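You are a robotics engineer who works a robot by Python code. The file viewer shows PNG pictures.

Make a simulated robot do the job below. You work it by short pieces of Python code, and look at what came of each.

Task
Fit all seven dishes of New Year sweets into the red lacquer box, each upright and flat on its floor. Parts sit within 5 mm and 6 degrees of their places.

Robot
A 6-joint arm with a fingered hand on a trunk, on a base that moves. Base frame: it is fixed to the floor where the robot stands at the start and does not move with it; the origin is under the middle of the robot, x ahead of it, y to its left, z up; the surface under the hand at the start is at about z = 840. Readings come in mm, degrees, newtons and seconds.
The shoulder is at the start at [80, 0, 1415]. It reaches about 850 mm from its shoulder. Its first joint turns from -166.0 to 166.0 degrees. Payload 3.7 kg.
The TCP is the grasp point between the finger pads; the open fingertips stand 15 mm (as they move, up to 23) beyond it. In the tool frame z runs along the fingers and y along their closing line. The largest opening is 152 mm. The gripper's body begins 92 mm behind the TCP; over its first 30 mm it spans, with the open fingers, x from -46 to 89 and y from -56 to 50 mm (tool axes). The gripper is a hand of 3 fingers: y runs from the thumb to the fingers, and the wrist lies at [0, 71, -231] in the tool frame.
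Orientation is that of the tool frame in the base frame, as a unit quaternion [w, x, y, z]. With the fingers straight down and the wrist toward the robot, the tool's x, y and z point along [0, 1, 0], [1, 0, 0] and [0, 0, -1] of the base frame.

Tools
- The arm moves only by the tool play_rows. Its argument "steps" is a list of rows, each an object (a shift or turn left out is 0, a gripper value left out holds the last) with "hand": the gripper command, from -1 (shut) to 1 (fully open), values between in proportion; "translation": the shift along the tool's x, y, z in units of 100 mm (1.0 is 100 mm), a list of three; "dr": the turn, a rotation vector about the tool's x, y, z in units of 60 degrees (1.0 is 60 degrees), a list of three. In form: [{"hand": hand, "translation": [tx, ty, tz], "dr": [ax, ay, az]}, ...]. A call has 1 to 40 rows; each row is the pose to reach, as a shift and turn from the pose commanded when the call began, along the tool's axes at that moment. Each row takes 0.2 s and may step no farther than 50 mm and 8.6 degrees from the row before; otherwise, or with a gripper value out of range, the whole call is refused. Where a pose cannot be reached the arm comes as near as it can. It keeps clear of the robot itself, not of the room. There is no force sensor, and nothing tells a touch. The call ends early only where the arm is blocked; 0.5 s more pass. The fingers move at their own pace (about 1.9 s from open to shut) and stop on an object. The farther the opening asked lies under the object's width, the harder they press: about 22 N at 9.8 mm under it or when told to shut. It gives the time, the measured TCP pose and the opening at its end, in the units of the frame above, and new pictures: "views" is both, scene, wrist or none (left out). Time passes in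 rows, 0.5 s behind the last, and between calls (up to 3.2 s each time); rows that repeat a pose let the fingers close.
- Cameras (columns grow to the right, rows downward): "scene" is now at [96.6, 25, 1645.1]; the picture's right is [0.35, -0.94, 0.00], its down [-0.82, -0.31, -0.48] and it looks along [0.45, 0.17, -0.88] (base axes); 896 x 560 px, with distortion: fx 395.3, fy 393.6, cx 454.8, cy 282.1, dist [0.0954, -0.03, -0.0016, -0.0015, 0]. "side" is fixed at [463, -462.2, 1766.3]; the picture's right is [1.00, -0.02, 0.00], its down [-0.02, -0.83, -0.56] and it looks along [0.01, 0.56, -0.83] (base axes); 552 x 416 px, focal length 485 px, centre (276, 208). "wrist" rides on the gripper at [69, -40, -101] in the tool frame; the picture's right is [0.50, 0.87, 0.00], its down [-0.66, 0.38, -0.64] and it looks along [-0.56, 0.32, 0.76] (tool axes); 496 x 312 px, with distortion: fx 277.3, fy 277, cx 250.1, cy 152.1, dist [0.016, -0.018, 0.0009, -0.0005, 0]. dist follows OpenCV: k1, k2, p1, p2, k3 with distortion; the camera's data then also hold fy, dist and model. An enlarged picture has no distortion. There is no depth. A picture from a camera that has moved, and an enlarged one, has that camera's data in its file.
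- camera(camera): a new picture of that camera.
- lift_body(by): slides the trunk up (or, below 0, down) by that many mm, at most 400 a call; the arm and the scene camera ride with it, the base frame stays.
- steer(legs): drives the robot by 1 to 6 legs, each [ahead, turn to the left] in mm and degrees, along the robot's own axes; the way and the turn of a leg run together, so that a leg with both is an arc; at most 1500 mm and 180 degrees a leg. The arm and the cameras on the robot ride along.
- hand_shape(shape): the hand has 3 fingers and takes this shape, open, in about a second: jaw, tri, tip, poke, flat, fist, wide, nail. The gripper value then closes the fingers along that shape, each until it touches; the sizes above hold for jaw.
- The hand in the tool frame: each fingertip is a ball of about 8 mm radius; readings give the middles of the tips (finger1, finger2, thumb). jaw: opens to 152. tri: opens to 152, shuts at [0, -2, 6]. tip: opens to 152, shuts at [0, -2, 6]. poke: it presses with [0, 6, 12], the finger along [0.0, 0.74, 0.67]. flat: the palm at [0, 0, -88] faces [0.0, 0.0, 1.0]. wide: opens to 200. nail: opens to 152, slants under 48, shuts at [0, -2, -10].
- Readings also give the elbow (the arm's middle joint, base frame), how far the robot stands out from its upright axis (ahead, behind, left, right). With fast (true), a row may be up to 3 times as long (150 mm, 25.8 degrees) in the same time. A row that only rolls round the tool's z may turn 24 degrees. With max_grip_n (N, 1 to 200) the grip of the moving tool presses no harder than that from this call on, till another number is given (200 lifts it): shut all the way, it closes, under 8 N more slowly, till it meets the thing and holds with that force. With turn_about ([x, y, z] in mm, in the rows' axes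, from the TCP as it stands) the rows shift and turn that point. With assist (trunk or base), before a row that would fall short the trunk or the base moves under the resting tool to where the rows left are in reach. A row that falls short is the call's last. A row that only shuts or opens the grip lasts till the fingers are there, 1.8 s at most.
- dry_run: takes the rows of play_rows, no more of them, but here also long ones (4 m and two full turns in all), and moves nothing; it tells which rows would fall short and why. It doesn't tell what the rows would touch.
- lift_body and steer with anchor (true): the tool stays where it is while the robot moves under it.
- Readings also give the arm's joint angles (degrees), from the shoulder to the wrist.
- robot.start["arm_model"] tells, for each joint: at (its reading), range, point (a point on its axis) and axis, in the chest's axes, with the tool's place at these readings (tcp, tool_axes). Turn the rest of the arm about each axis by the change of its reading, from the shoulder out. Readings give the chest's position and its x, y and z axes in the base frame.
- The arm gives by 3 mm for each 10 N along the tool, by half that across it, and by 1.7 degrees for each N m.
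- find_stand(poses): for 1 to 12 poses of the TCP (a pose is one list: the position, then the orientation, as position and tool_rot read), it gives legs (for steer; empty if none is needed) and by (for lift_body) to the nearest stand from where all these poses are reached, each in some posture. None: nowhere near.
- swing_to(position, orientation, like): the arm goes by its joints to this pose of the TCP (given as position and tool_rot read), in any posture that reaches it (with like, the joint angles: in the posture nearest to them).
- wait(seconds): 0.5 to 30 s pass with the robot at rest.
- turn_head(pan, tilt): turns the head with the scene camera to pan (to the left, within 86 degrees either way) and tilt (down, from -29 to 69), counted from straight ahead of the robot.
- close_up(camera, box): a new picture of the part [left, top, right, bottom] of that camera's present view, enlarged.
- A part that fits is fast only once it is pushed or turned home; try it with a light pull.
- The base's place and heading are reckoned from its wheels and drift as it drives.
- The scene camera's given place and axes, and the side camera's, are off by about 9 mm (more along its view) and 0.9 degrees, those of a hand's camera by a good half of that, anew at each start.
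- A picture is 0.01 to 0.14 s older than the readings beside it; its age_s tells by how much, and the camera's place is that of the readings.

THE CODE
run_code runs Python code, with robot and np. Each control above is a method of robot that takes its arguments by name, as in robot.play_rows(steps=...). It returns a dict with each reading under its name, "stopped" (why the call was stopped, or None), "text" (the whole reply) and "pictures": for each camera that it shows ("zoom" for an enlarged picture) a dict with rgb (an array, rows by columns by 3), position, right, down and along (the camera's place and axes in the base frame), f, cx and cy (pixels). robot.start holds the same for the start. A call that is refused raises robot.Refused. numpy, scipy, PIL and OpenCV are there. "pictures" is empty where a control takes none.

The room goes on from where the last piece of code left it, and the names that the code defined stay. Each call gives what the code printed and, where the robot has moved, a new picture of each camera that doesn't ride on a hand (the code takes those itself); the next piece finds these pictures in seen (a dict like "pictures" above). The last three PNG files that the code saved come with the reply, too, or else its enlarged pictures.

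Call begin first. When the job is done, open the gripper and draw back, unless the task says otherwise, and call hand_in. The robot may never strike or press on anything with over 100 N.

Request:
begin()

```text
The code runs in /workdir/runs/start0.
time_s: 0.0
position: [494.1, 340.2, 1045.4]
tool_rot: [0.0, 0.707, 0.707, 0.001]
gripper_width: 151.7
shape: jaw
fingertips: [[72.4, 41.6, 6.2], [-73.6, 42.6, 5.4], [0.1, -83.1, 6.4]]
joint angles: [-34.9, 72.0, 0.0, 10.7, 24.0, -115.2, 38.9]
elbow: [354.6, 191.2, 1341.9]
trunk travel left (down, up): [-775.0, 65.0]
robot x, y, heading: [-2.3, -0.1, -0.1]
stands out: [626.0, 268.0, 434.0, 304.0]
chest position: [0.1, -0.1, 1414.2]
chest axes: [[1.0, 0.0, 0.0], [0.0, 1.0, -0.0001], [0.0, 0.0001, 1.0]]
head pan, tilt: [20.4, 61.5]
at 0 s; pictures: scene, side
```

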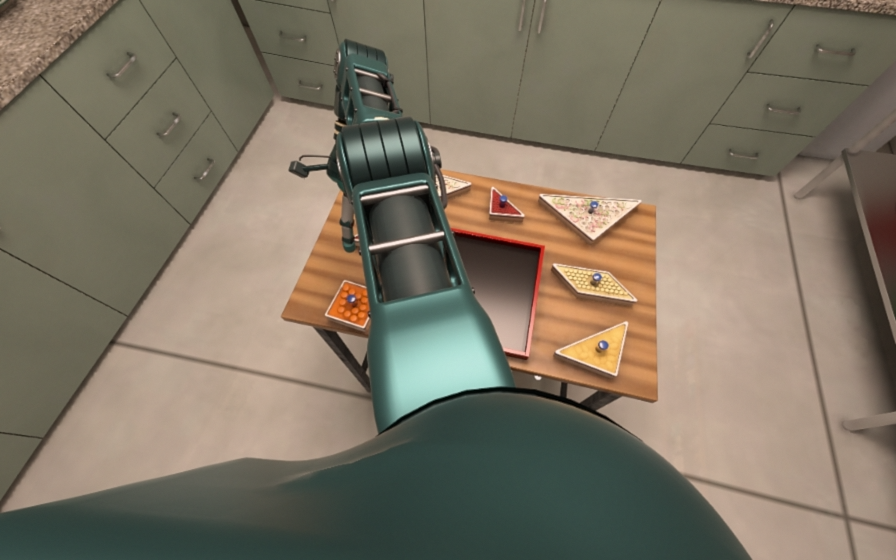

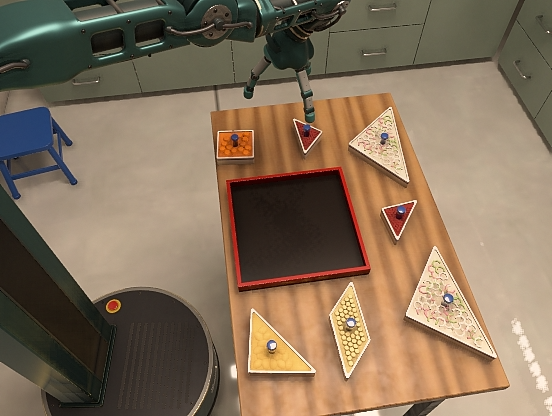

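```python
import numpy as np, json
from PIL import Image
print({k:v for k,v in robot.start.items() if k not in('pictures','text')})
for k,p in robot.start['pictures'].items():
    print(k,{a:b for a,b in p.items() if a!='rgb'})
r=robot.close_up(camera='side',box=[200,80,520,400])
print(r['text'])
p=r['pictures']['zoom']; print({a:b for a,b in p.items() if a!='rgb'}, p['rgb'].shape)
Image.fromarray(p['rgb']).save('a.png')
r=robot.camera(camera='wrist')
p=r['pictures']['wrist']; print({a:b for a,b in p.items() if a!='rgb'}, p['rgb'].shape)
Image.fromarray(p['rgb']).save('b.png')
```

```text
{'stopped': None, 'time_s': 0.0, 'position': [494.1, 340.2, 1045.4], 'tool_rot': [0.0, 0.707, 0.707, 0.001], 'gripper_width': 151.7, 'shape': 'jaw', 'fingertips': [[72.4, 41.6, 6.2], [-73.6, 42.6, 5.4], [0.1, -83.1, 6.4]], 'joint angles': [-34.9, 72.0, 0.0, 10.7, 24.0, -115.2, 38.9], 'elbow': [354.6, 191.2, 1341.9], 'trunk travel left (down, up)': [-775.0, 65.0], 'robot x, y, heading': [-2.3, -0.1, -0.1], 'stands out': [626.0, 268.0, 434.0, 304.0], 'chest position': [0.1, -0.1, 1414.2], 'chest axes': [[1.0, 0.0, 0.0], [0.0, 1.0, -0.0001], [0.0, 0.0001, 1.0]], 'head pan, tilt': [20.4, 61.5], 'arm_model': {'at': [-34.92, 72.05, 0.0, 10.75, 24.0, -115.17, 38.87], 'range': [[-164.0, 164.0], [-66.0, 124.0], [0.0, 0.0], [2.0, 147.0], [-164.0, 164.0], [-115.0, 55.0], [-172.0, 172.0]], 'point': [[79.9, -0.2, 98.3], [79.9, -0.2, 0.1], [159.8, 55.6, -31.5], [355.0, 191.9, -71.7], [419.5, 236.9, -117.0], [564.3, 338.0, -139.3], [519.4, 338.1, -193.0]], 'axis': [[0.0, 0.0001, -1.0], [0.5725, -0.8199, -0.0001], [0.0, 0.0, 0.0], [0.5725, -0.8199, -0.0001], [0.8135, 0.568, -0.1253], [0.4812, -0.7782, -0.4036], [-0.6416, 0.001, -0.767]], 'slides': [False, False, False, False, False, False, False], 'tcp':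 [494.0, 338.3, -370.0], 'tool_axes': [[0.0003, 1.0, 0.0011], [1.0, -0.0003, 0.0015], [0.0015, 0.0011, -1.0]]}}
scene {'position': array([  96.6,   25. , 1645.1]), 'right': array([ 3.491e-01, -9.371e-01,  1.000e-04]), 'down': array([-0.8234, -0.3068, -0.4773]), 'along': array([ 0.4473,  0.1665, -0.8787]), 'f': 395.3, 'cx': 454.8, 'cy': 282.1, 'fy': 393.6, 'dist': array([ 0.0954, -0.03  , -0.0016, -0.0015,  0.    ]), 'model': 'radial', 'age_s': 0.089}
wrist {'position': array([ 453. ,  408.8, 1145.5]), 'right': array([0.8667, 0.4989, 0.0015]), 'down': array([ 0.381 , -0.664 ,  0.6433]), 'along': array([ 0.3219, -0.5569, -0.7656]), 'f': 277.3, 'cx': 250.1, 'cy': 152.1, 'fy': 277.0, 'dist': array([ 0.016 , -0.018 ,  0.0009, -0.0005,  0.    ]), 'model': 'radial', 'age_s': 0.102}
side {'position': array([ 463. , -462.2, 1766.3]), 'right': array([ 0.9998, -0.0192,  0.    ]), 'down': array([-0.0159, -0.8262, -0.5632]), 'along': array([ 0.0108,  0.5631, -0.8263]), 'f': 485.3, 'cx': 276.0, 'cy': 208.0, 'age_s': 0.093}
1.30 times; it has an f, cx and cy of its own
{'position': array([ 463. , -462.2, 1766.3]), 'right': array([ 0.9998, -0.0192,  0.    ]), 'down': array([-0.0159, -0.8262, -0.5632]), 'along': array([ 0.0108,  0.5631, -0.8263]), 'f': 630.9, 'cx': 193.2, 'cy': 166.4, 'age_s': 0.093} (416, 552, 3)
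{'position': array([ 453. ,  408.8, 1145.5]), 'right': array([0.8667, 0.4989, 0.0015]), 'down': array([ 0.381 , -0.664 ,  0.6433]), 'along': array([ 0.3219, -0.5569, -0.7656]), 'f': 277.3, 'cx': 250.1, 'cy': 152.1, 'fy': 277.0, 'dist': array([ 0.016 , -0.018 ,  0.0009, -0.0005,  0.    ]), 'model': 'radial', 'age_s': 0.102} (312, 496, 3)
at 0 s; pictures: a.png, b.png
```

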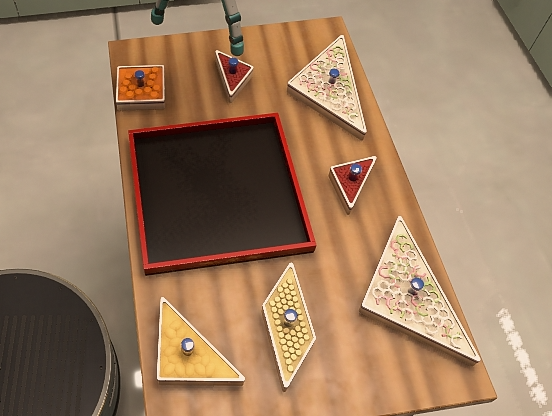

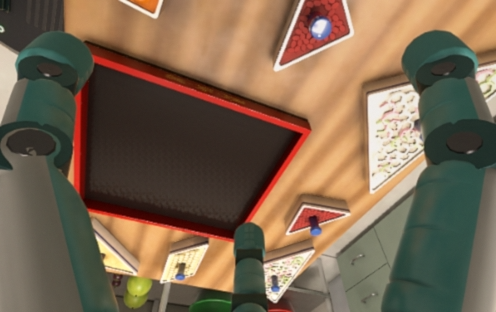

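```python
import cv2, pickle
from scipy.spatial.transform import Rotation as Rot
def meta(p): return {a:b for a,b in p.items() if a!='rgb'}
def save(p,name,scale=1):
    im=p['rgb'] if isinstance(p,dict) else p
    if scale!=1: im=cv2.resize(im,None,fx=scale,fy=scale,interpolation=cv2.INTER_CUBIC)
    Image.fromarray(im).save(name)
Z={}
def zoom(cam,box):
    r=robot.close_up(camera=cam,box=box); return r['pictures']['zoom']
Z['box']=zoom('side',[215,160,385,295])
Z['sq']=zoom('side',[205,105,335,195])
Z['low']=zoom('side',[235,270,385,385])
save(Z['box'],'a.png',2);save(Z['sq'],'b.png',2);save(Z['low'],'c.png',2)
for k in Z: print(k,meta(Z[k]),Z[k]['rgb'].shape)
```

```text
box {'position': array([ 463. , -462.2, 1766.3]), 'right': array([ 0.9998, -0.0192,  0.    ]), 'down': array([-0.0159, -0.8262, -0.5632]), 'along': array([ 0.0108,  0.5631, -0.8263]), 'f': 1495.6, 'cx': 202.0, 'cy': 147.9, 'age_s': 0.093} (416, 552, 3)
sq {'position': array([ 463. , -462.2, 1766.3]), 'right': array([ 0.9998, -0.0192,  0.    ]), 'down': array([-0.0159, -0.8262, -0.5632]), 'along': array([ 0.0108,  0.5631, -0.8263]), 'f': 2060.8, 'cx': 301.5, 'cy': 454.3, 'age_s': 0.093} (416, 552, 3)
low {'position': array([ 463. , -462.2, 1766.3]), 'right': array([ 0.9998, -0.0192,  0.    ]), 'down': array([-0.0159, -0.8262, -0.5632]), 'along': array([ 0.0108,  0.5631, -0.8263]), 'f': 1755.7, 'cx': 153.0, 'cy': -224.3, 'age_s': 0.093} (416, 552, 3)
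at 0 s; pictures: a.png, b.png, c.png
```

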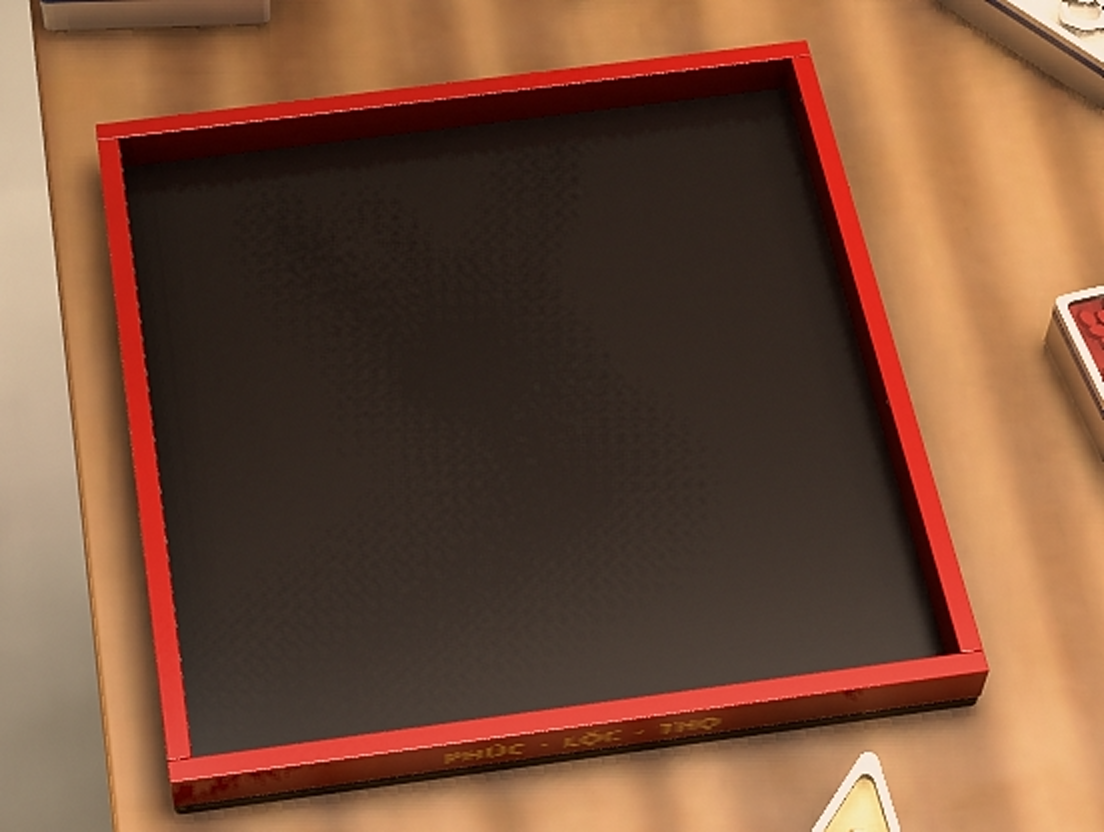

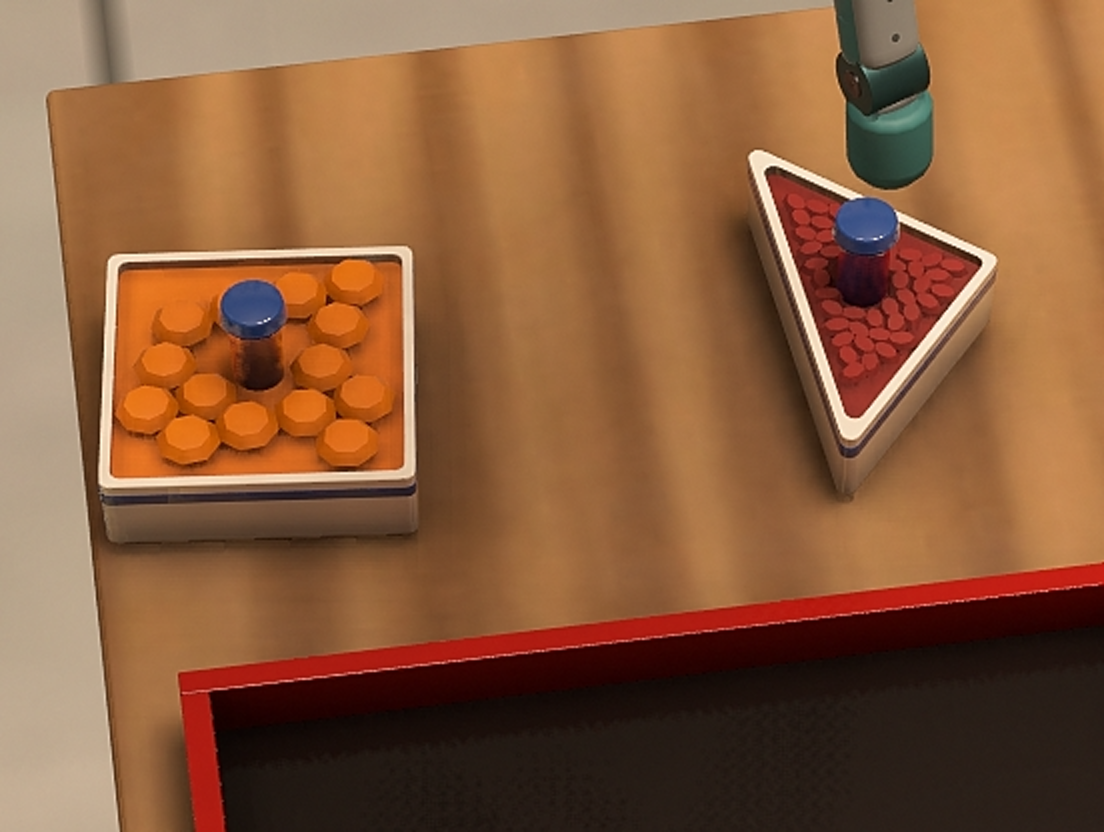

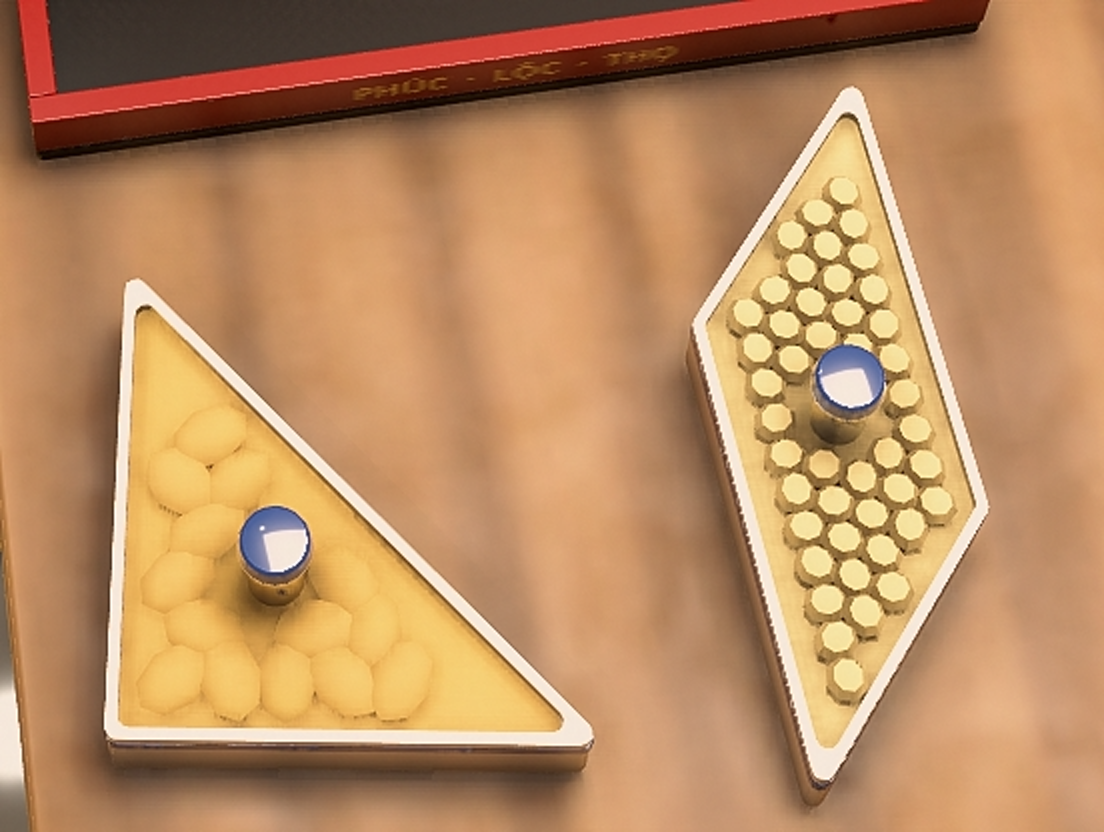

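```python
def ray(p,uv):
    u,v=uv
    if 'dist' in p and p.get('dist') is not None and np.any(p['dist']):
        K=np.array([[p['f'],0,p['cx']],[0,p.get('fy',p['f']),p['cy']],[0,0,1]])
        x,y=cv2.undistortPoints(np.array([[[u,v]]],float),K,np.array(p['dist']))[0,0]
    else:
        x,y=(u-p['cx'])/p['f'],(v-p['cy'])/p.get('fy',p['f'])
    d=x*p['right']+y*p['down']+p['along']
    return np.array(p['position'],float),d/np.linalg.norm(d)
def onz(p,uv,z):
    o,d=ray(p,uv); return o+d*(z-o[2])/d[2]
def proj(p,X):
    X=np.atleast_2d(X)-p['position']
    c=np.stack([X@p['right'],X@p['down'],X@p['along']],1)
    x,y=c[:,0]/c[:,2],c[:,1]/c[:,2]
    if p.get('dist') is not None and np.any(p['dist']):
        k1,k2,p1,p2,k3=p['dist']; r2=x*x+y*y; s=1+k1*r2+k2*r2**2+k3*r2**3
        x,y=x*s+2*p1*x*y+p2*(r2+2*x*x), y*s+p1*(r2+2*y*y)+2*p2*x*y
    return np.stack([p['f']*x+p['cx'],p.get('fy',p['f'])*y+p['cy']],1)
np.set_printoptions(precision=2,suppress=True,linewidth=160)
def show(p,pts,z,s=2):
    P=np.array([onz(p,np.array(q)/s,z) for q in pts]); print(P[:,:2].round(1).tolist(), 'sides',np.linalg.norm(P-np.roll(P,-1,0),axis=1).round(1))
show(Z['box'],[(119,138),(792,56),(962,652),(190,757)],866)
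show(Z['box'],[(96,125),(806,41),(988,671),(170,781)],866)
show(Z['sq'],[(108,253),(411,245),(416,482),(98,491)],866)
show(Z['sq'],[(748,145),(1001,257),(848,446)],866)
show(Z['low'],[(127,270),(604,745),(105,739)],866)
show(Z['low'],[(852,78),(992,510),(820,794),(691,325)],866)
S=robot.start['pictures']['side']
show(S,[(390,106),(409,181),(349,144)],866,1)
show(S,[(436,246),(497,358),(405,315)],866,1)
show(S,[(417,199),(397,240),(381,208)],866,1)
show(S,[(210,112),(391,93),(509,387)],840,1)
```

```text
[[368.5, 225.5], [626.4, 260.3], [659.9, 2.5], [400.7, -31.3]] sides [260.2 259.9 261.4 258.8]
[[359.6, 231.9], [632.5, 267.6], [667.8, -4.8], [394.3, -39.8]] sides [275.2 274.6 275.7 273.9]
[[332.6, 389.4], [422.3, 390.9], [424.4, 299.2], [334.2, 297.6]] sides [89.8 91.7 90.3 91.8]
[[524.0, 430.0], [597.2, 382.7], [548.0, 310.2]] sides [ 87.2  87.6 122.2]
[[421.5, -84.5], [542.8, -214.0], [417.1, -210.1]] sides [177.4 125.8 125.6]
[[625.0, -31.0], [648.4, -155.6], [596.0, -227.0], [573.8, -103.2]] sides [126.7  88.6 125.8  88.5]
[[779.7, 469.0], [786.5, 221.6], [658.5, 338.9]] sides [247.5 173.7 177.8]
[[813.8, 46.8], [878.0, -193.1], [721.6, -106.2]] sides [248.3 178.9 178.6]
[[795.8, 169.9], [733.1, 63.1], [710.5, 146.8]] sides [123.8  86.7  88.4]
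[[304.9, 482.6], [799.2, 546.3], [897.4, -239.0]] sides [498.4 791.4 933.7]
at 0 s; pictures: none, as the robot has not moved
```

```python
from scipy.optimize import least_squares
AM=robot.start['arm_model']
q0=np.array(AM['at']); PT=np.array(AM['point']); AX=np.array(AM['axis']); RNG=np.array(AM['range'])
T0=np.eye(4); T0[:3,:3]=np.array(AM['tool_axes']).T; T0[:3,3]=AM['tcp']
u_,_,v_=np.linalg.svd(T0[:3,:3]); T0[:3,:3]=u_@v_
JI=[0,1,3,4,5,6]
def rodr(a,t):
    K=np.array([[0,-a[2],a[1]],[a[2],0,-a[0]],[-a[1],a[0],0]]); return np.eye(3)+np.sin(t)*K+(1-np.cos(t))*K@K
AXn=[AX[i]/max(np.linalg.norm(AX[i]),1e-9) for i in range(7)]
def fk(q,full=False):
    T=np.eye(4); out=[]
    for i in JI:
        out.append((T[:3,:3]@PT[i]+T[:3,3],T[:3,:3]@AXn[i]))
        R=rodr(AXn[i],np.radians(q[i]-q0[i])); M=np.eye(4); M[:3,:3]=R; M[:3,3]=PT[i]-R@PT[i]; T=T@M
    T=T@T0
    return (T,out) if full else T
def Rdown(yaw):
    # yaw 0 = wrist toward robot, as at start; positive = counterclockwise seen from above
    return Rot.from_euler('z',yaw,degrees=True).as_matrix()@np.array([[0,1,0],[1,0,0],[0,0,-1.]])
def ik(pos,R,qi,chestz=1414.2,it=60):
    q=np.array(qi,float); tgt=np.array(pos,float)-[0,0,chestz]
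    for k in range(it):
        T,o=fk(q,True)
        e=np.r_[tgt-T[:3,3],300*Rot.from_matrix(R@T[:3,:3].T).as_rotvec()]
        if np.linalg.norm(e)<0.3: return q,True
        J=np.array([np.r_[np.cross(a,T[:3,3]-p),300*a] for p,a in o]).T
        dq=np.linalg.solve(J.T@J+25*np.eye(6),J.T@e)
        dq*=min(1,0.3/np.abs(dq).max())
        q[JI]+=np.degrees(dq); q=np.clip(q,RNG[:,0],RNG[:,1])
    return q,False
print(fk(q0))
T,o=fk(q0,True)
for p,a in o: print((p-T[:3,3])@T[:3,:3], a@T[:3,:3])
import time;t=time.time()
rng=np.random.default_rng(0)
def allik(pos,R,cz,n=12):
    sols=[]
    for k in range(n):
        qi=rng.uniform(RNG[:,0],RNG[:,1]); qi[0]=-np.degrees(np.arctan2(pos[1],pos[0]-80)); qi[1]=rng.uniform(20,90); qi[3]=rng.uniform(20,100)
        q,ok=ik(pos,R,qi,cz,40)
        if ok and not any(np.abs(q-s).max()<3 for s in sols): sols.append(q)
    return sols
for cz in (1414,1300,1200):
  print('cz',cz)
  for yaw in range(-180,180,30):
    print(yaw,[s.round().astype(int).tolist() for s in allik([514,114,900],Rdown(yaw),cz,8)])
print(time.time()-t)
```

```text
[[   0.     1.     0.   494. ]
 [   1.    -0.     0.   338.3]
 [   0.     0.    -1.  -370. ]
 [   0.     0.     0.     1. ]]
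[-338.11 -413.3  -469.29] [-0. -0.  1.]
[-338.22 -413.44 -371.09] [-0.82  0.57  0.  ]
[-146.11 -138.51 -298.67] [-0.82  0.57  0.  ]
[-101.14  -74.09 -253.22] [0.57 0.81 0.13]
[  -0.03   70.65 -230.59] [-0.78  0.48  0.4 ]
[   0.     25.67 -176.96] [-0.   -0.64  0.77]
cz 1414
-180 [[-17, 15, 0, 91, -12, -68, -162]]
-150 [[-12, 15, 0, 91, 12, -68, 161]]
-120 [[-8, 18, 0, 86, 31, -79, 128]]
-90 [[-6, 24, 0, 76, 40, -94, 101]]
-60 [[-6, 32, 0, 64, 39, -109, 75]]
-30 []
0 []
30 []
60 []
90 [[-23, 31, 0, 64, -39, -109, -75]]
120 [[-24, 24, 0, 76, -40, -94, -102]]
150 [[-22, 18, 0, 86, -31, -79, -129]]
cz 1300
-180 [[-17, 21, 0, 108, -11, -90, -167]]
-150 [[-12, 21, 0, 108, 11, -90, 166]]
-120 [[-8, 24, 0, 103, 31, -98, 140]]
-90 [[-6, 29, 0, 93, 43, -111, 116]]
-60 []
-30 []
0 []
30 []
60 []
90 []
120 [[-24, 29, 0, 94, -43, -111, -117]]
150 [[-22, 24, 0, 103, -31, -98, -140]]
cz 1200
-180 [[-17, 32, 0, 115, -12, -108, -170]]
-150 [[-12, 32, 0, 115, 12, -108, 170]]
-120 [[-8, 34, 0, 110, 34, -113, 150]]
-90 []
-60 []
-30 []
0 []
30 []
60 []
90 []
120 []
150 [[-22, 34, 0, 110, -33, -113, -150]]
10.479162693023682
at 0 s; pictures: none, as the robot has not moved
```

```python
def seedq(pos,yaw):
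    az=np.degrees(np.arctan2(pos[1],pos[0]-80)); rel=(yaw-az+180)%360-180
    return np.array([-az,45,0,50,-30*np.sin(np.radians(rel)),-95,np.clip(-rel,-170,170)])
def feas(pos,yaw,cz):
    q,ok=ik(pos,Rdown(yaw),seedq(pos,yaw),cz,40); return q,ok
for cz in (1479,1414):
  for z in (885,960):
    print('cz',cz,'z',z)
    for r in range(300,851,50):
        print(r,''.join('#' if feas([80+r,0,z],y,cz)[1] else '.' for y in range(-175,180,10)))
```

```text
cz 1479 z 885
300 ############............############
350 .############..........############.
400 .##################################.
450 .###########............###########.
500 ########....................########
550 ##................................##
600 ....................................
650 ....................................
700 ....................................
750 ....................................
800 ....................................
850 ....................................
cz 1479 z 960
300 .########..................########.
350 .#########................#########.
400 .##########..............##########.
450 .###########............###########.
500 .###########............###########.
550 .######......................######.
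600 ##................................##
650 ....................................
700 ....................................
750 ....................................
800 ....................................
850 ....................................
cz 1414 z 885
300 .#########................#########.
350 .#########................#########.
400 .##########..............##########.
450 .############..........############.
500 .##########..............##########.
550 .######......................######.
600 ....................................
650 ....................................
700 ....................................
750 ....................................
800 ....................................
850 ....................................
cz 1414 z 960
300 .#######....................#######.
350 .#######....................#######.
400 .########..................########.
450 .#########................#########.
500 .###########...#....#...###########.
550 .#########................#########.
600 .#####........................#####.
650 ....................................
700 ....................................
750 ....................................
800 ....................................
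850 ....................................
at 0 s; pictures: none, as the robot has not moved
```

```python
def q2R(q): return Rot.from_quat([q[1],q[2],q[3],q[0]]).as_matrix()
def R2q(R):
    x,y,z,w=Rot.from_matrix(R).as_quat(); return [float(w),float(x),float(y),float(z)]
def yaw_of(R): return float(np.degrees(np.arctan2(R[1,1],R[0,1])))
ST={'r':robot.start}
def upd(r):
    ST['r']=r; return r
def brief(r=None):
    r=r or ST['r']; R=q2R(r['tool_rot'])
    print('t',r['time_s'],'pos',r['position'],'yaw %.2f'%yaw_of(R),'z-axis',R[:,2].round(4).tolist(),'w',r['gripper_width'],'q',r['joint angles'],'chest',r['chest position'],'stopped',r['stopped'])
r=upd(robot.lift_body(by=60)); brief()
r=upd(robot.swing_to(position=[250,400,1080],orientation=R2q(Rdown(67+140)))); brief()
print(r['text'])
r=upd(robot.turn_head(pan=10,tilt=62))
```

```text
t 1.3 pos [493.0, 337.2, 1104.7] yaw 0.00 z-axis [0.0028, 0.0, -1.0] w 151.7 q [-34.9, 71.8, 0.0, 10.9, 24.0, -115.1, 38.8] chest [-0.3, 0.4, 1476.8] stopped None
t 5.4 pos [249.0, 400.4, 1080.4] yaw -152.93 z-axis [0.0004, 0.0045, -1.0] w 151.7 q [-73.8, 21.5, 0.0, 107.8, -28.2, -98.2, -145.2] chest [-0.4, 0.1, 1476.9] stopped None
time_s: 5.4
position: [249.0, 400.4, 1080.4]
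tool_rot: [-0.002, 0.853, -0.522, -0.001]
gripper_width: 151.7
shape: jaw
fingertips: [[72.4, 41.6, 6.2], [-73.6, 42.6, 5.4], [0.1, -83.1, 6.4]]
joint angles: [-73.8, 21.5, 0.0, 107.8, -28.2, -98.2, -145.2]
elbow: [121.5, 149.6, 1170.3]
trunk travel left (down, up): [-835.0, 5.0]
robot x, y, heading: [-2.3, -0.1, -0.1]
stands out: [344.0, 268.0, 459.0, 304.0]
chest position: [-0.4, 0.1, 1476.9]
chest axes: [[1.0, 0.0, 0.0], [0.0, 1.0, 0.0], [0.0, 0.0, 1.0]]
head pan, tilt: [20.4, 61.5]
at 7 s; pictures: scene, side
```

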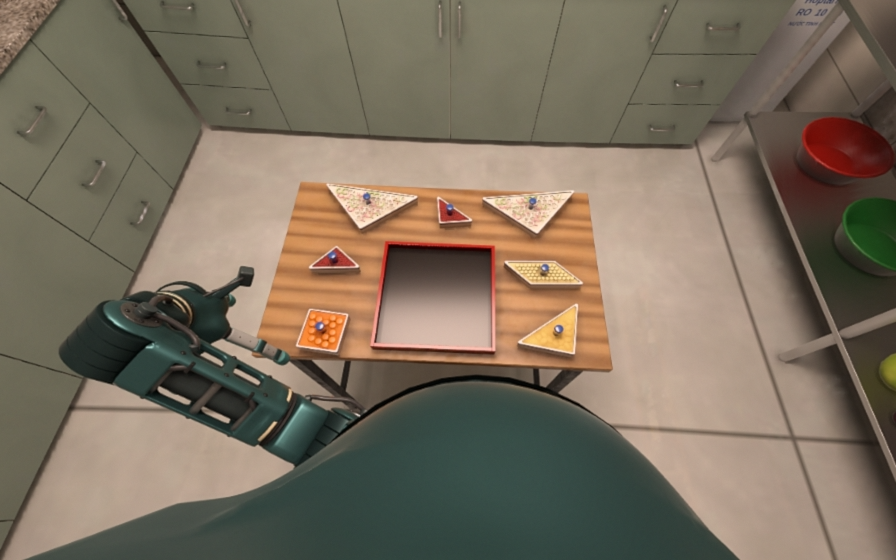

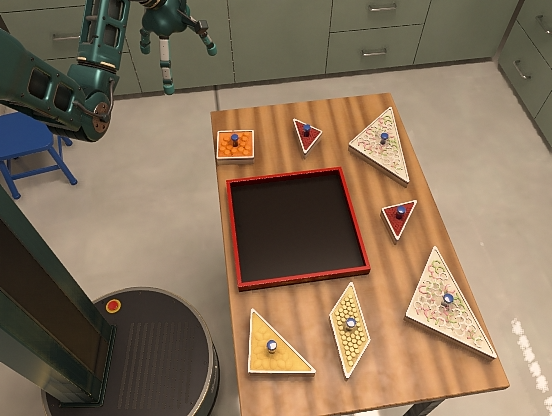

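```python
SC0=seen['scene']; SD0=seen['side']
knob0={'L1':(741,343),'L2':(805,-84),'S1':(556,374),'S2':(746,127),'P':(611,-129),'M':(460,-170),'Q':(378,344),'B':(514,114)}
def zoom_at(cam,base,X,rad):
    # box about world points
    X=np.array(X,float); pts=proj(base,[X+[dx,dy,dz] for dx in(-rad,rad) for dy in(-rad,rad) for dz in (-15,25)])
    H,W=base['rgb'].shape[:2]
    lo=pts.min(0);hi=pts.max(0)
    return zoom(cam,[int(max(0,lo[0])),int(max(0,lo[1])),int(min(W,hi[0])),int(min(H,hi[1]))])
rad={'L1':125,'L2':125,'S1':75,'S2':75,'P':105,'M':95,'Q':65,'B':160}
V0={}
for k in knob0:
    V0['side',k]=zoom_at('side',SD0,[*knob0[k],860],rad[k])
    V0['scene',k]=zoom_at('scene',SC0,[*knob0[k],860],rad[k])
def mosaic(ims,cols,name,w=None):
    ims=[i['rgb'] if isinstance(i,dict) else i for i in ims]
    if w: ims=[cv2.resize(i,(w,int(i.shape[0]*w/i.shape[1])),interpolation=cv2.INTER_AREA) for i in ims]
    h=max(i.shape[0] for i in ims); ww=max(i.shape[1] for i in ims); rows=-(-len(ims)//cols)
    M=np.zeros((rows*h,cols*ww,3),np.uint8)
    for n,i in enumerate(ims): M[n//cols*h:n//cols*h+i.shape[0],n%cols*ww:n%cols*ww+i.shape[1]]=i
    Image.fromarray(M).save(name)
mosaic([V0['side',k] for k in knob0],3,'a.png')
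mosaic([V0['scene',k] for k in knob0],3,'b.png',w=600)
z=zoom('scene',[250,300,630,440]); save(z,'c.png')
for k in V0: print(k,V0[k]['f'],V0[k]['rgb'].shape)
```

```text
('side', 'L1') 2251.3 (416, 552, 3)
('scene', 'L1') 2331.1 (563, 896, 3)
('side', 'L2') 1565.1 (416, 552, 3)
('scene', 'L2') 2331.1 (563, 896, 3)
('side', 'S1') 3542.1 (416, 552, 3)
('scene', 'S1') 3234.6 (563, 896, 3)
('side', 'S2') 3013.5 (416, 552, 3)
('scene', 'S2') 3614.4 (563, 896, 3)
('side', 'P') 1755.7 (416, 552, 3)
('scene', 'P') 2338.7 (563, 896, 3)
('side', 'M') 1835.5 (416, 552, 3)
('scene', 'M') 2254.0 (563, 896, 3)
('side', 'Q') 3958.9 (416, 552, 3)
('scene', 'Q') 3238.2 (563, 896, 3)
('side', 'B') 1495.6 (416, 552, 3)
('scene', 'B') 1513.0 (563, 896, 3)
at 7 s; pictures: a.png, b.png, c.png
```

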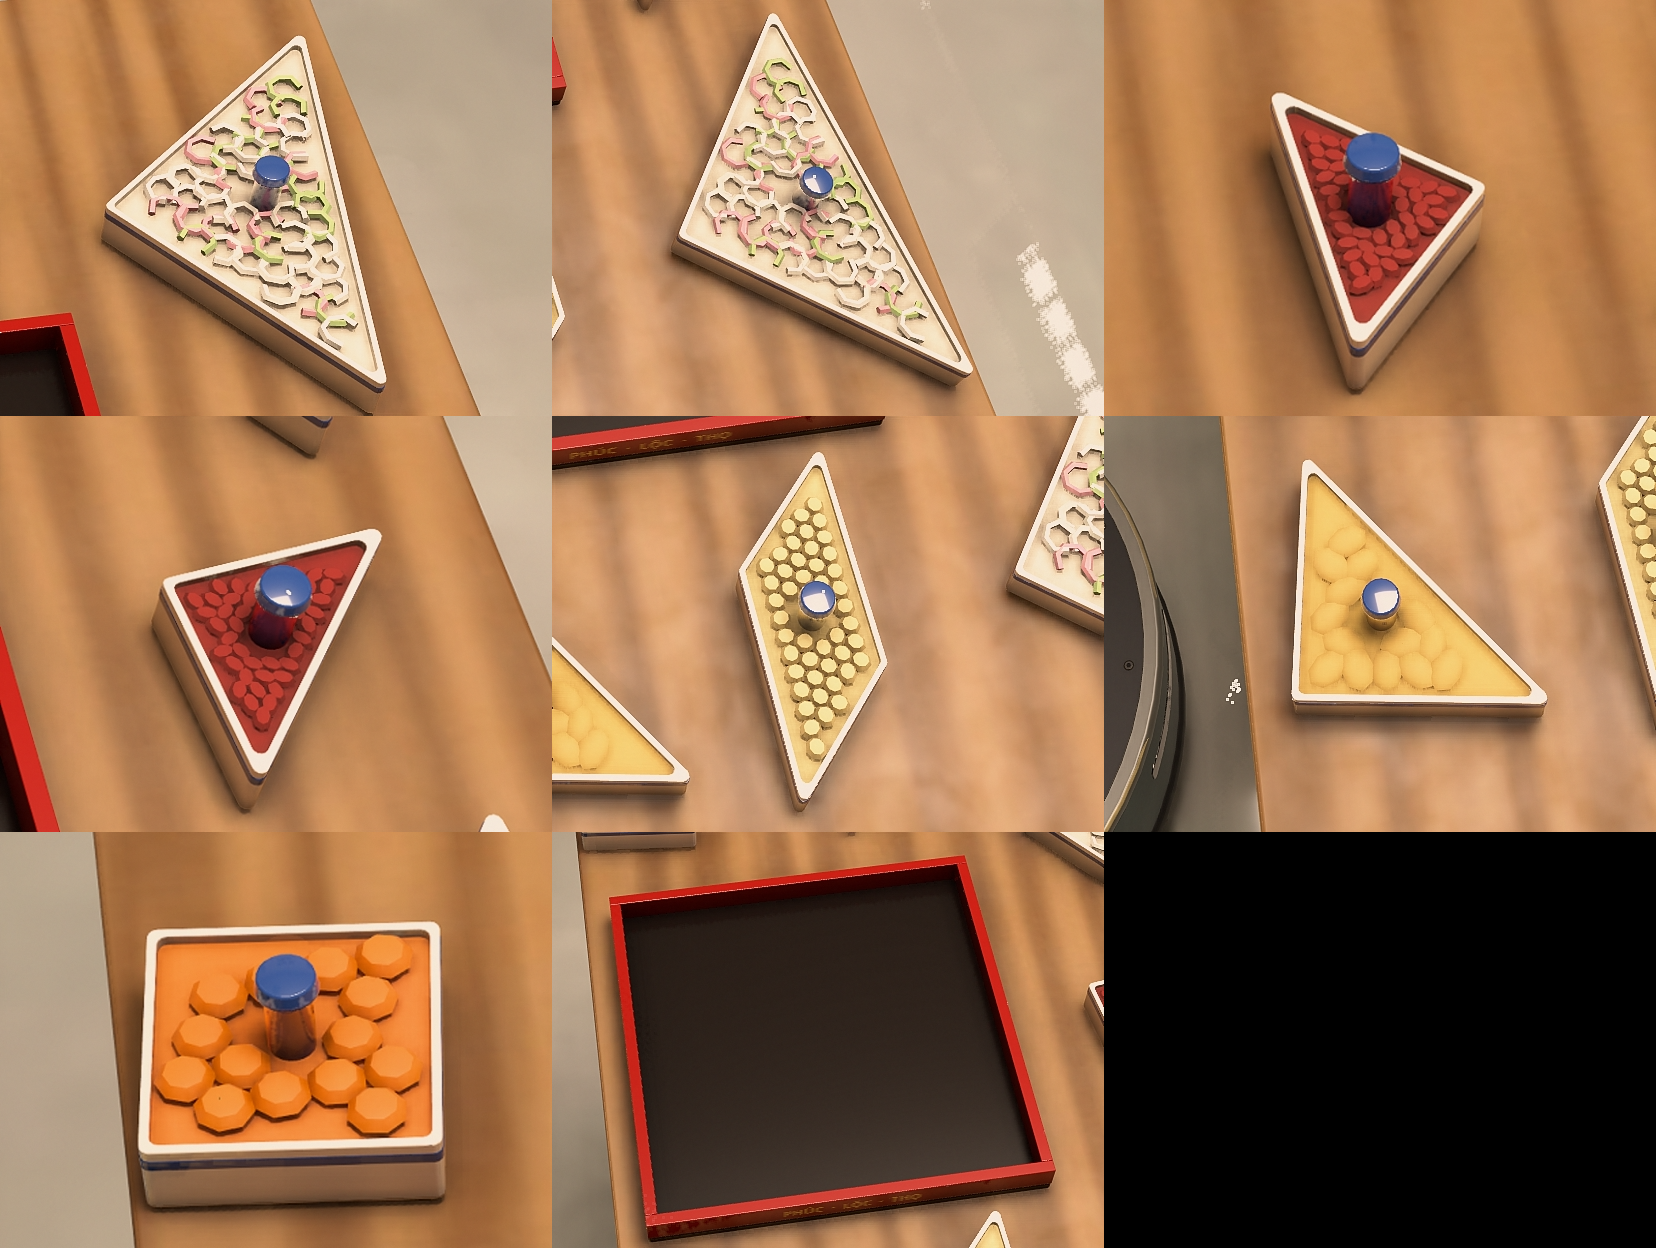

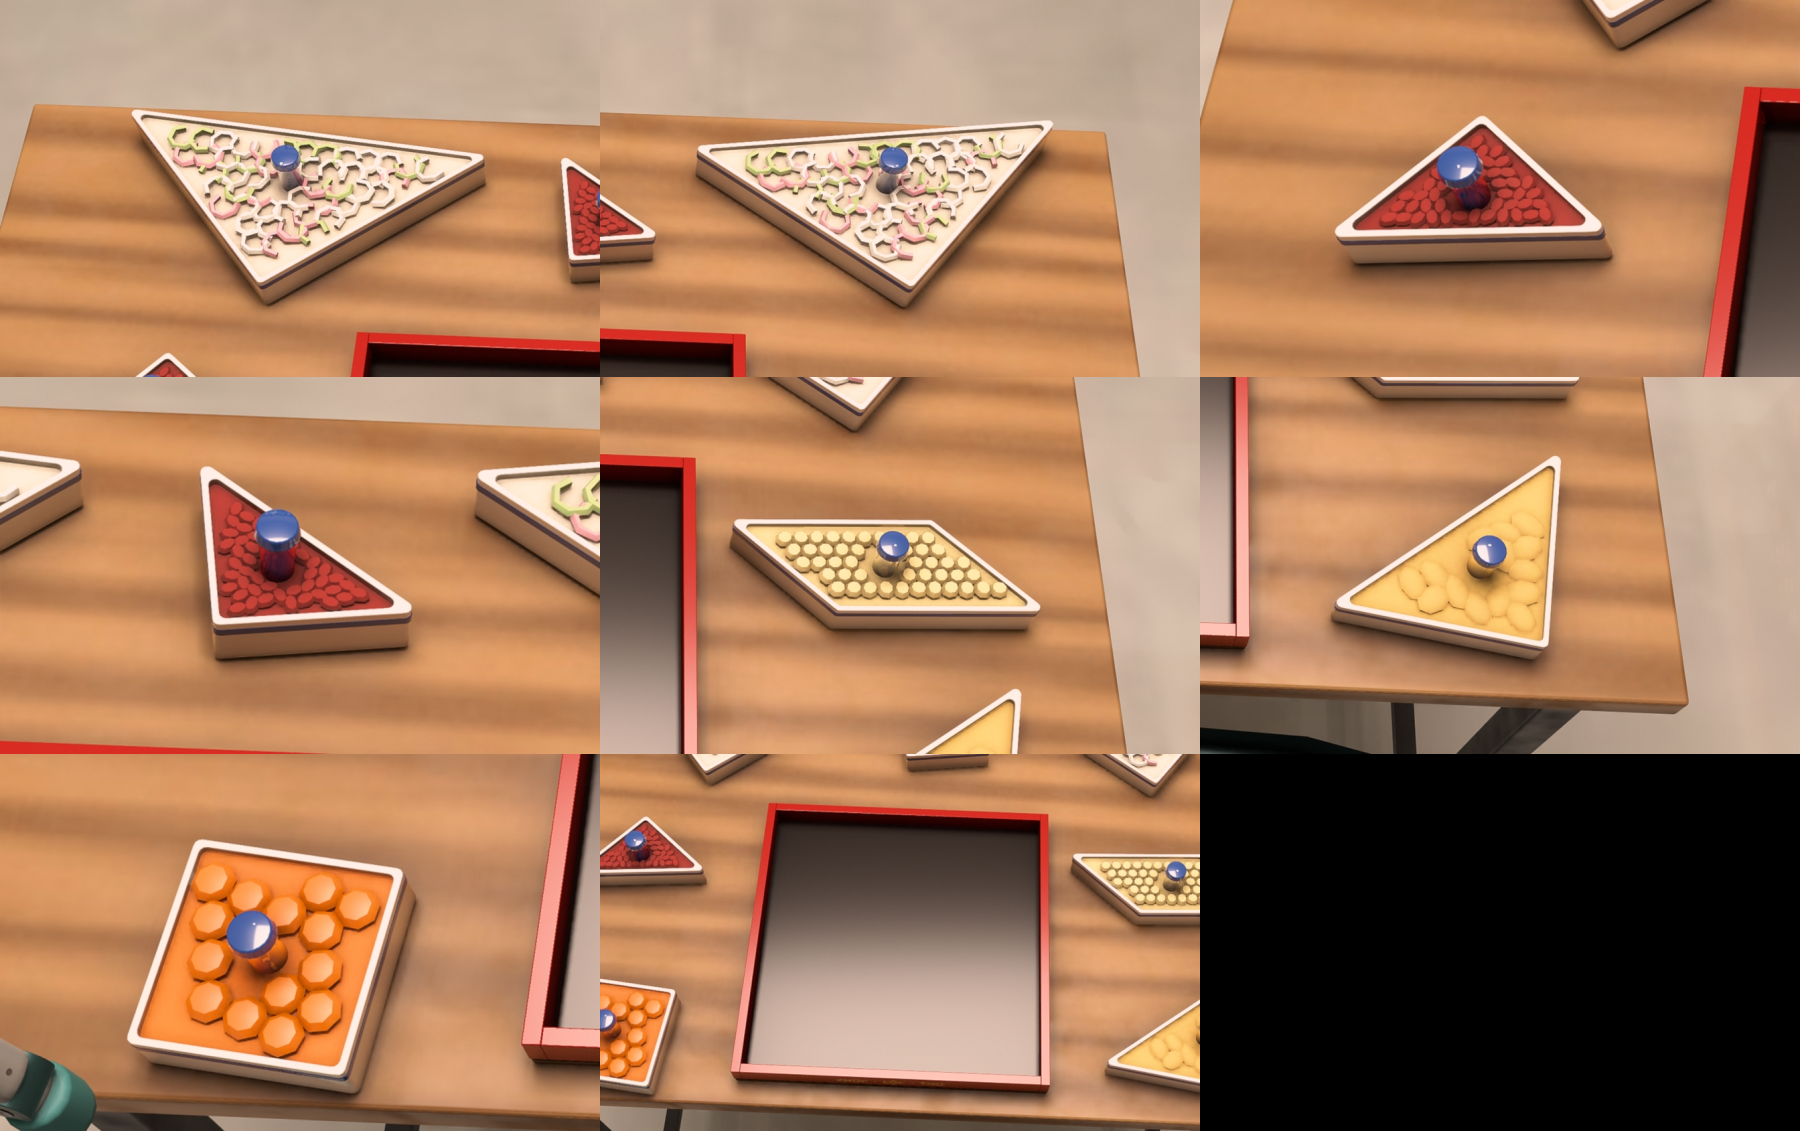

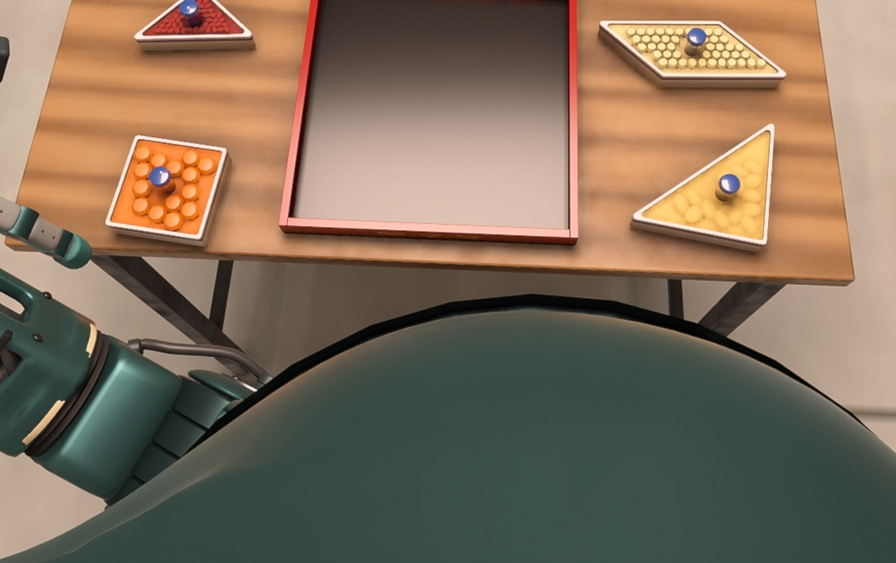

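```python
lib=r'''
from scipy.ndimage import map_coordinates, gaussian_filter1d
s2=np.sqrt(2)
# unit cells (full square side = 1), CCW, centroid at the origin
def _c(P):
    P=np.array(P,float); return P-P.mean(0)
def tri(leg): return _c([(0,0),(leg,0),(0,leg)])
CELL={'L':tri(1/s2),'M':tri(.5),'S':tri(.5/s2),'Q':_c([(0,0),(.5/s2,0),(.5/s2,.5/s2),(0,.5/s2)]),
      'P':_c([(0,0),(.5,0),(.75,.25),(.25,.25)])}
def inset(P,g):
    n=len(P); d=np.roll(P,-1,0)-P; d/=np.linalg.norm(d,axis=1)[:,None]; N=np.c_[-d[:,1],d[:,0]]
    c=(N*P).sum(1)+g
    return np.array([np.linalg.solve(np.array([N[i-1],N[i]]),[c[i-1],c[i]]) for i in range(n)])
def rot2(a):
    a=np.radians(a); return np.array([[np.cos(a),-np.sin(a)],[np.sin(a),np.cos(a)]])
def fitpose(Pl,Pw):
    best=None
    for s in range(len(Pl)):
        Q=np.roll(Pw,s,0); A=Pl-Pl.mean(0); B=Q-Q.mean(0)
        a=np.degrees(np.arctan2((A[:,0]*B[:,1]-A[:,1]*B[:,0]).sum(),(A*B).sum()))
        t=Q.mean(0)-rot2(a)@Pl.mean(0); e=np.abs(Pl@rot2(a).T+t-Q).max()
        if best is None or e<best[0]-1e-6: best=(e,np.r_[t,a])
    return best
def camT(p):
    T=np.eye(4); R=np.array([p['right'],p['down'],p['along']]).T; u,_,v=np.linalg.svd(R); T[:3,:3]=u@v; T[:3,3]=p['position']; return T
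def dT(x):
    T=np.eye(4); T[:3,:3]=Rot.from_rotvec(np.radians(x[3:6])).as_matrix(); T[:3,3]=x[:3]; return T
def pj(p,T,X):
    c=(np.atleast_2d(X)-T[:3,3])@T[:3,:3]
    return np.c_[p['f']*c[:,0]/c[:,2]+p['cx'],p.get('fy',p['f'])*c[:,1]/c[:,2]+p['cy']]
def bp(p,T,uv,z):
    uv=np.atleast_2d(uv); d=np.c_[(uv[:,0]-p['cx'])/p['f'],(uv[:,1]-p['cy'])/p.get('fy',p['f']),np.ones(len(uv))]@T[:3,:3].T
    return T[:3,3]+d*((z-T[2,3])/d[:,2])[:,None]
def chan(p,kind):
    key='_'+kind
    if key not in p:
        im=p['rgb'].astype(np.float32)
        p[key]={'w':lambda:(im[...,2]*.6+im[...,1]*.4),'r':lambda:im[...,0],'rg':lambda:im[...,0]-1.3*im[...,1],'b':lambda:im[...,2]-im[...,0]}[kind]()
    return p[key]
def find_edge(p,T,A,B,inward,kind,w_mm,trim=7,step=3,ming=4):
    """A,B 3-D ends; inward: 3-D direction toward the bright side. Returns edge pixels."""
    L=np.linalg.norm(B-A); ts=np.arange(trim,L-trim+1e-6,step)/L
    X=A+ts[:,None]*(B-A)
    ok=((X-T[:3,3])@T[:3,2])>30; X=X[ok]
    if len(X)<4: return np.zeros((0,2))
    U=pj(p,T,X); t=pj(p,T,X+(B-A)/L)-U; sc=np.linalg.norm(t,axis=1); t/=sc[:,None]
    n=np.c_[-t[:,1],t[:,0]]; dn=((pj(p,T,X+inward)-U)*n).sum(1); n*=np.sign(dn)[:,None]
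    im=chan(p,kind); H,W=im.shape; out=[]
    for u,tt,nn,s,dd in zip(U,t,n,sc,np.abs(dn)):
        w=max(2.5,w_mm*dd); ss=np.arange(-w-3,w+3.01,.25); tl=np.linspace(-1,1,5)*min(s*step/2,4)
        G=u+ss[:,None,None]*nn+tl[None,:,None]*tt
        if G[...,0].min()<1 or G[...,1].min()<1 or G[...,0].max()>W-2 or G[...,1].max()>H-2: continue
        pr=map_coordinates(im,[G[...,1],G[...,0]],order=1).mean(1)
        g=gaussian_filter1d(pr,3,order=1,mode='nearest')*4
        gi=g[12:-12]; i=int(np.argmax(gi))
        if gi[i]<ming or i in(0,len(gi)-1): continue
        i+=12; de=(g[i-1]-g[i+1])/(2*(g[i-1]-2*g[i]+g[i+1]))
        out.append(u+(ss[i]+de*.25)*nn)
    out=np.array(out).reshape(-1,2)
    if len(out)<4: return np.zeros((0,2))
    best=None; rg=np.random.default_rng(1)
    for k in range(40):
        i,j=rg.choice(len(out),2,replace=False); d=out[j]-out[i]; d/=np.linalg.norm(d)+1e-9
        if abs(d[0]*t[0,1]-d[1]*t[0,0])>0.12: continue
        e=np.abs((out-out[i])@[-d[1],d[0]]); m=e<0.6
        if best is None or m.sum()>best.sum(): best=m
    if best is None or best.sum()<4: return np.zeros((0,2))
    return out[best]
def line_res(p,T,A,B,pts):
    a=(A-T[:3,3])@T[:3,:3]; b=(B-T[:3,3])@T[:3,:3]; l=np.cross(a,b); l/=np.hypot(l[0],l[1])
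    return l[0]*(pts[:,0]-p['cx'])+l[1]*(pts[:,1]-p['cy'])*p['f']/p.get('fy',p['f'])+l[2]*p['f']
def two_pts(pts):
    c=pts.mean(0); u,s,v=np.linalg.svd(pts-c,full_matrices=False); sd=s[0]/np.sqrt(len(pts))
    return np.array([c-sd*v[0],c+sd*v[0]])
def solve(P,free,fun,**kw):
    sizes=[np.size(P[k]) for k in free]; x0=np.concatenate([np.ravel(P[k]) for k in free]).astype(float)
    def unp(x):
        Q=dict(P); i=0
        for k,s in zip(free,sizes):
            Q[k]=x[i] if np.ndim(P[k])==0 else x[i:i+s]; i+=s
        return Q
    r=least_squares(lambda x:fun(unp(x0+x)),np.zeros_like(x0),loss='soft_l1',x_scale='jac',max_nfev=kw.get('n',30))
    Q=unp(x0+r.x)
    try: sd=unp(np.sqrt(np.diag(np.linalg.inv(r.jac.T@r.jac))))
    except Exception: sd=None
    return Q,sd,r
'''
exec(lib)
DISH=['L1','L2','S1','S2','P','M','Q']
init={'Q':[[332.6,389.4],[422.3,390.9],[424.4,299.2],[334.2,297.6]],'S1':[[524,430],[597.2,382.7],[548,310.2]],
'M':[[421.5,-84.5],[542.8,-214],[417.1,-210.1]],'P':[[625,-31],[648.4,-155.6],[596,-227],[573.8,-103.2]],
'L1':[[780.7,473],[786.5,219.6],[658.5,338.9]],'L2':[[813.8,48.8],[879,-195.1],[721.6,-106.2]],'S2':[[795.8,169.9],[733.1,63.1],[710.5,146.8]]}
def ccw(P):
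    P=np.array(P,float); a=(P[:,0]*np.roll(P[:,1],-1)-P[:,1]*np.roll(P[:,0],-1)).sum(); return P if a>0 else P[::-1]
for k in DISH: print(k,fitpose(inset(CELL[k[0]]*260,1),ccw(init[k])))
Pm=CELL['P']*[-1,1]; print('mirror',fitpose(inset(ccw(Pm)*260,1),ccw(init['P'])))
```

```text
L1 (np.float64(2.224057981008457), array([742.1 , 343.84, -43.17]))
L2 (np.float64(1.3850732300186621), array([804.99, -84.12, -30.07]))
S1 (np.float64(1.524119690627515), array([556.21, 374.26, 146.41]))
S2 (np.float64(1.0987855528111865), array([746.64, 126.5 , -75.14]))
P (np.float64(34.45852378594354), array([ 610.8, -129.2, -125.2]))
M (np.float64(0.697532499419367), array([ 460.61, -169.4 ,   -1.88]))
Q (np.float64(1.0121166610049954), array([378.38, 344.27,   1.07]))
mirror (np.float64(1.3120056855000257), array([ 610.8, -129.2,  100. ]))
at 7 s; pictures: none, as the robot has not moved
```

```python
CELL['P']=ccw(CELL['P']*[-1,1])
P={'a':260.,'g':1.,'zt':840.,'h':27.,'bi':260.,'bo':275.,'bh':24.,'bf':6.,'B':np.array([514,114,7.5]),'side':np.zeros(6),'scene':np.zeros(6),'wrist':np.zeros(6)}
for k in DISH: P[k]=fitpose(inset(CELL[k[0]]*260,1),ccw(init[k]))[1]
_polyc={}
def poly(P,k):
    key=(k[0],P['a'],P['g'])
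    if key not in _polyc:
        if len(_polyc)>2000: _polyc.clear()
        _polyc[key]=inset(CELL[k[0]]*P['a'],P['g'])
    return _polyc[key]
SQ=np.array([[-1,-1],[1,-1],[1,1],[-1,1.]])/2
def verts(P,k):
    if k in('Bi','Bo'):
        V=SQ*P['bi' if k=='Bi' else 'bo']@rot2(P['B'][2]).T+P['B'][:2]; return np.c_[V,np.full(4,P['zt']+P['bh'])]
    ps=P[k]; V=poly(P,k)
    if len(ps)==3:
        V=V@rot2(ps[2]).T+ps[:2]; return np.c_[V,np.full(len(V),P['zt']+P['h']+(P['bf'] if k in INBOX else 0))]
    return np.c_[V,np.zeros(len(V))]@dishR(ps).T+[ps[0],ps[1],ps[3]]
def dishR(ps): return Rot.from_rotvec(np.radians([ps[4],ps[5],0])).as_matrix()@Rot.from_euler('z',ps[2],degrees=True).as_matrix()
INBOX=set()
def viewT(P,v):
    if '_T' not in v['p']: v['p']['_T']=camT(v['p'])
    T=v['p']['_T']@dT(P[v['cam']])
    if v.get('nz'):
        x=P[v['nz']]; c=v['c']; D=dT(x); T=T.copy(); T[:3,3]=c+D[:3,:3]@(T[:3,3]-c)+x[:3]; T[:3,:3]=D[:3,:3]@T[:3,:3]
    return T
def detect(P,v,w):
    T=viewT(P,v); v['obs']=[]
    for k in v['objs']:
        V=verts(P,k); n=len(V)
        for i in range(n):
            A,B=V[i],V[(i+1)%n]; d=(B-A)/np.linalg.norm(B-A); inw=np.array([-d[1],d[0],0])
            if k=='Bi': inw=-inw
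            pts=find_edge(v['p'],T,A,B,inw,'r' if k[0]=='B' else 'w',w,trim=12 if k[0]=='B' else 9)
            if len(pts)>=5: v['obs'].append((k,i,two_pts(pts),pts))
def edge_res(P,views,sig=0.25):
    out=[]; VV={}
    for v in views:
        T=viewT(P,v)
        for k,i,tp,pts in v['obs']:
            if k not in VV: VV[k]=verts(P,k)
            V=VV[k]; out.append(line_res(v['p'],T,V[i],V[(i+1)%len(V)],tp)/sig*min(1,np.sqrt(len(pts)/15)))
    return np.concatenate(out)
def overlay(P,v,scale=1,objs=None):
    im=v['p']['rgb'].copy(); T=viewT(P,v)
    if scale!=1: im=cv2.resize(im,None,fx=scale,fy=scale,interpolation=cv2.INTER_CUBIC)
    f=lambda U:np.round(((U+.5)*scale-.5)*16).astype(np.int32)
    for k in objs or v['objs']:
        V=verts(P,k)
        if (((V-T[:3,3])@T[:3,2])<10).any(): continue
        cv2.polylines(im,[f(pj(v['p'],T,V))],True,(0,255,255),1,cv2.LINE_AA,4)
    for k,i,tp,pts in v.get('obs',[]):
        for u in f(pts): cv2.circle(im,tuple(int(x) for x in u),20,(0,0,255),-1,cv2.LINE_AA,4)
    return im
# first alignment of the scene camera from hand-picked corners
sc=896/600
man=[('B',np.array([(769,804),(1048,815),(1049,1083),(732,1074)])-[600,754],[[632.5,267.6],[667.8,-4.8],[394.3,-39.8],[359.6,231.9]],864),
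('L1',np.array([(128,108),(489,156),(264,286)]),[[780.7,473],[786.5,219.6],[658.5,338.9]],867),
('M',np.array([(1562,451),(1550,647),(1331,605)])-[1200,377],[[542.8,-214],[417.1,-210.1],[421.5,-84.5]],867)]
def f0(Q):
    o=[]
    for k,uv,X,z in man:
        p=V0['scene',k]; o.append((pj(p,camT(p)@dT(Q['scene']),np.c_[X,np.full(len(X),z)])-uv*sc).ravel()/2)
    return np.concatenate(o+[Q['scene']/[20,20,20,2,2,2]])
P,sd,r=solve(P,['scene'],f0); print(P['scene'],np.abs(r.fun).max())
views0=[{'p':V0[c,k],'cam':c,'objs':['Bi','Bo'] if k=='B' else [k]} for c in('side','scene') for k in knob0]
def prior(Q): return np.r_[Q['side']/[6,6,10,.6,.6,.6],Q['scene']/[6,6,10,.6,.6,.6],(Q['zt']-840)/3,(Q['h']-27)/3]
free=['a','g','zt','h','bi','bo','bh','B','side','scene']+DISH
for w in (2.2,1.2,0.8):
    for v in views0: detect(P,v,w)
    P,sd,r=solve(P,free,lambda Q:np.r_[edge_res(Q,views0),prior(Q)])
    print(w,len(r.fun),np.median(np.abs(r.fun)),np.abs(r.fun).max())
for k in free: print(k,np.round(P[k],2),np.round(sd[k],2))
mosaic([overlay(P,v) for v in views0[:8]],3,'a.png'); mosaic([overlay(P,v) for v in views0[8:]],3,'b.png',w=600)
```

```text
[ 14.06 -12.33   6.52  -0.54   0.     0.04] 3.587127500811377
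2.2 136 0.4036229623373515 3.1353187855426086
1.2 138 0.3861712779860227 3.46211297994671
0.8 138 0.38330962999549456 3.4459157938109115
a 259.65 2.26
g 0.61 0.05
zt 839.72 2.97
h 26.72 2.97
bi 260.72 2.25
bo 275.1 2.37
bh 25.33 2.98
B [499.93 118.58   7.69] [8.23 5.33 0.47]
side [-5.27  1.73  0.9   0.26 -0.44 -0.18] [7.48 4.38 7.82 0.03 0.27 0.38]
scene [-0.4  -7.63 -0.27 -0.89  0.5  -0.3 ] [4.85 7.22 7.01 0.03 0.22 0.41]
L1 [727.8  347.71 -43.76] [9.82 7.02 0.47]
L2 [792.3  -78.42 -29.29] [8.73 6.3  0.47]
S1 [540.43 379.12 146.74] [9.41 6.53 0.47]
S2 [733.88 129.51 -75.14] [9.   6.27 0.47]
P [ 598.87 -124.62  100.11] [7.9  5.39 0.47]
M [ 449.3  -165.61   -1.52] [7.45 4.95 0.47]
Q [363.15 349.14   1.37] [8.98 6.04 0.47]
at 7 s; pictures: a.png, b.png
```

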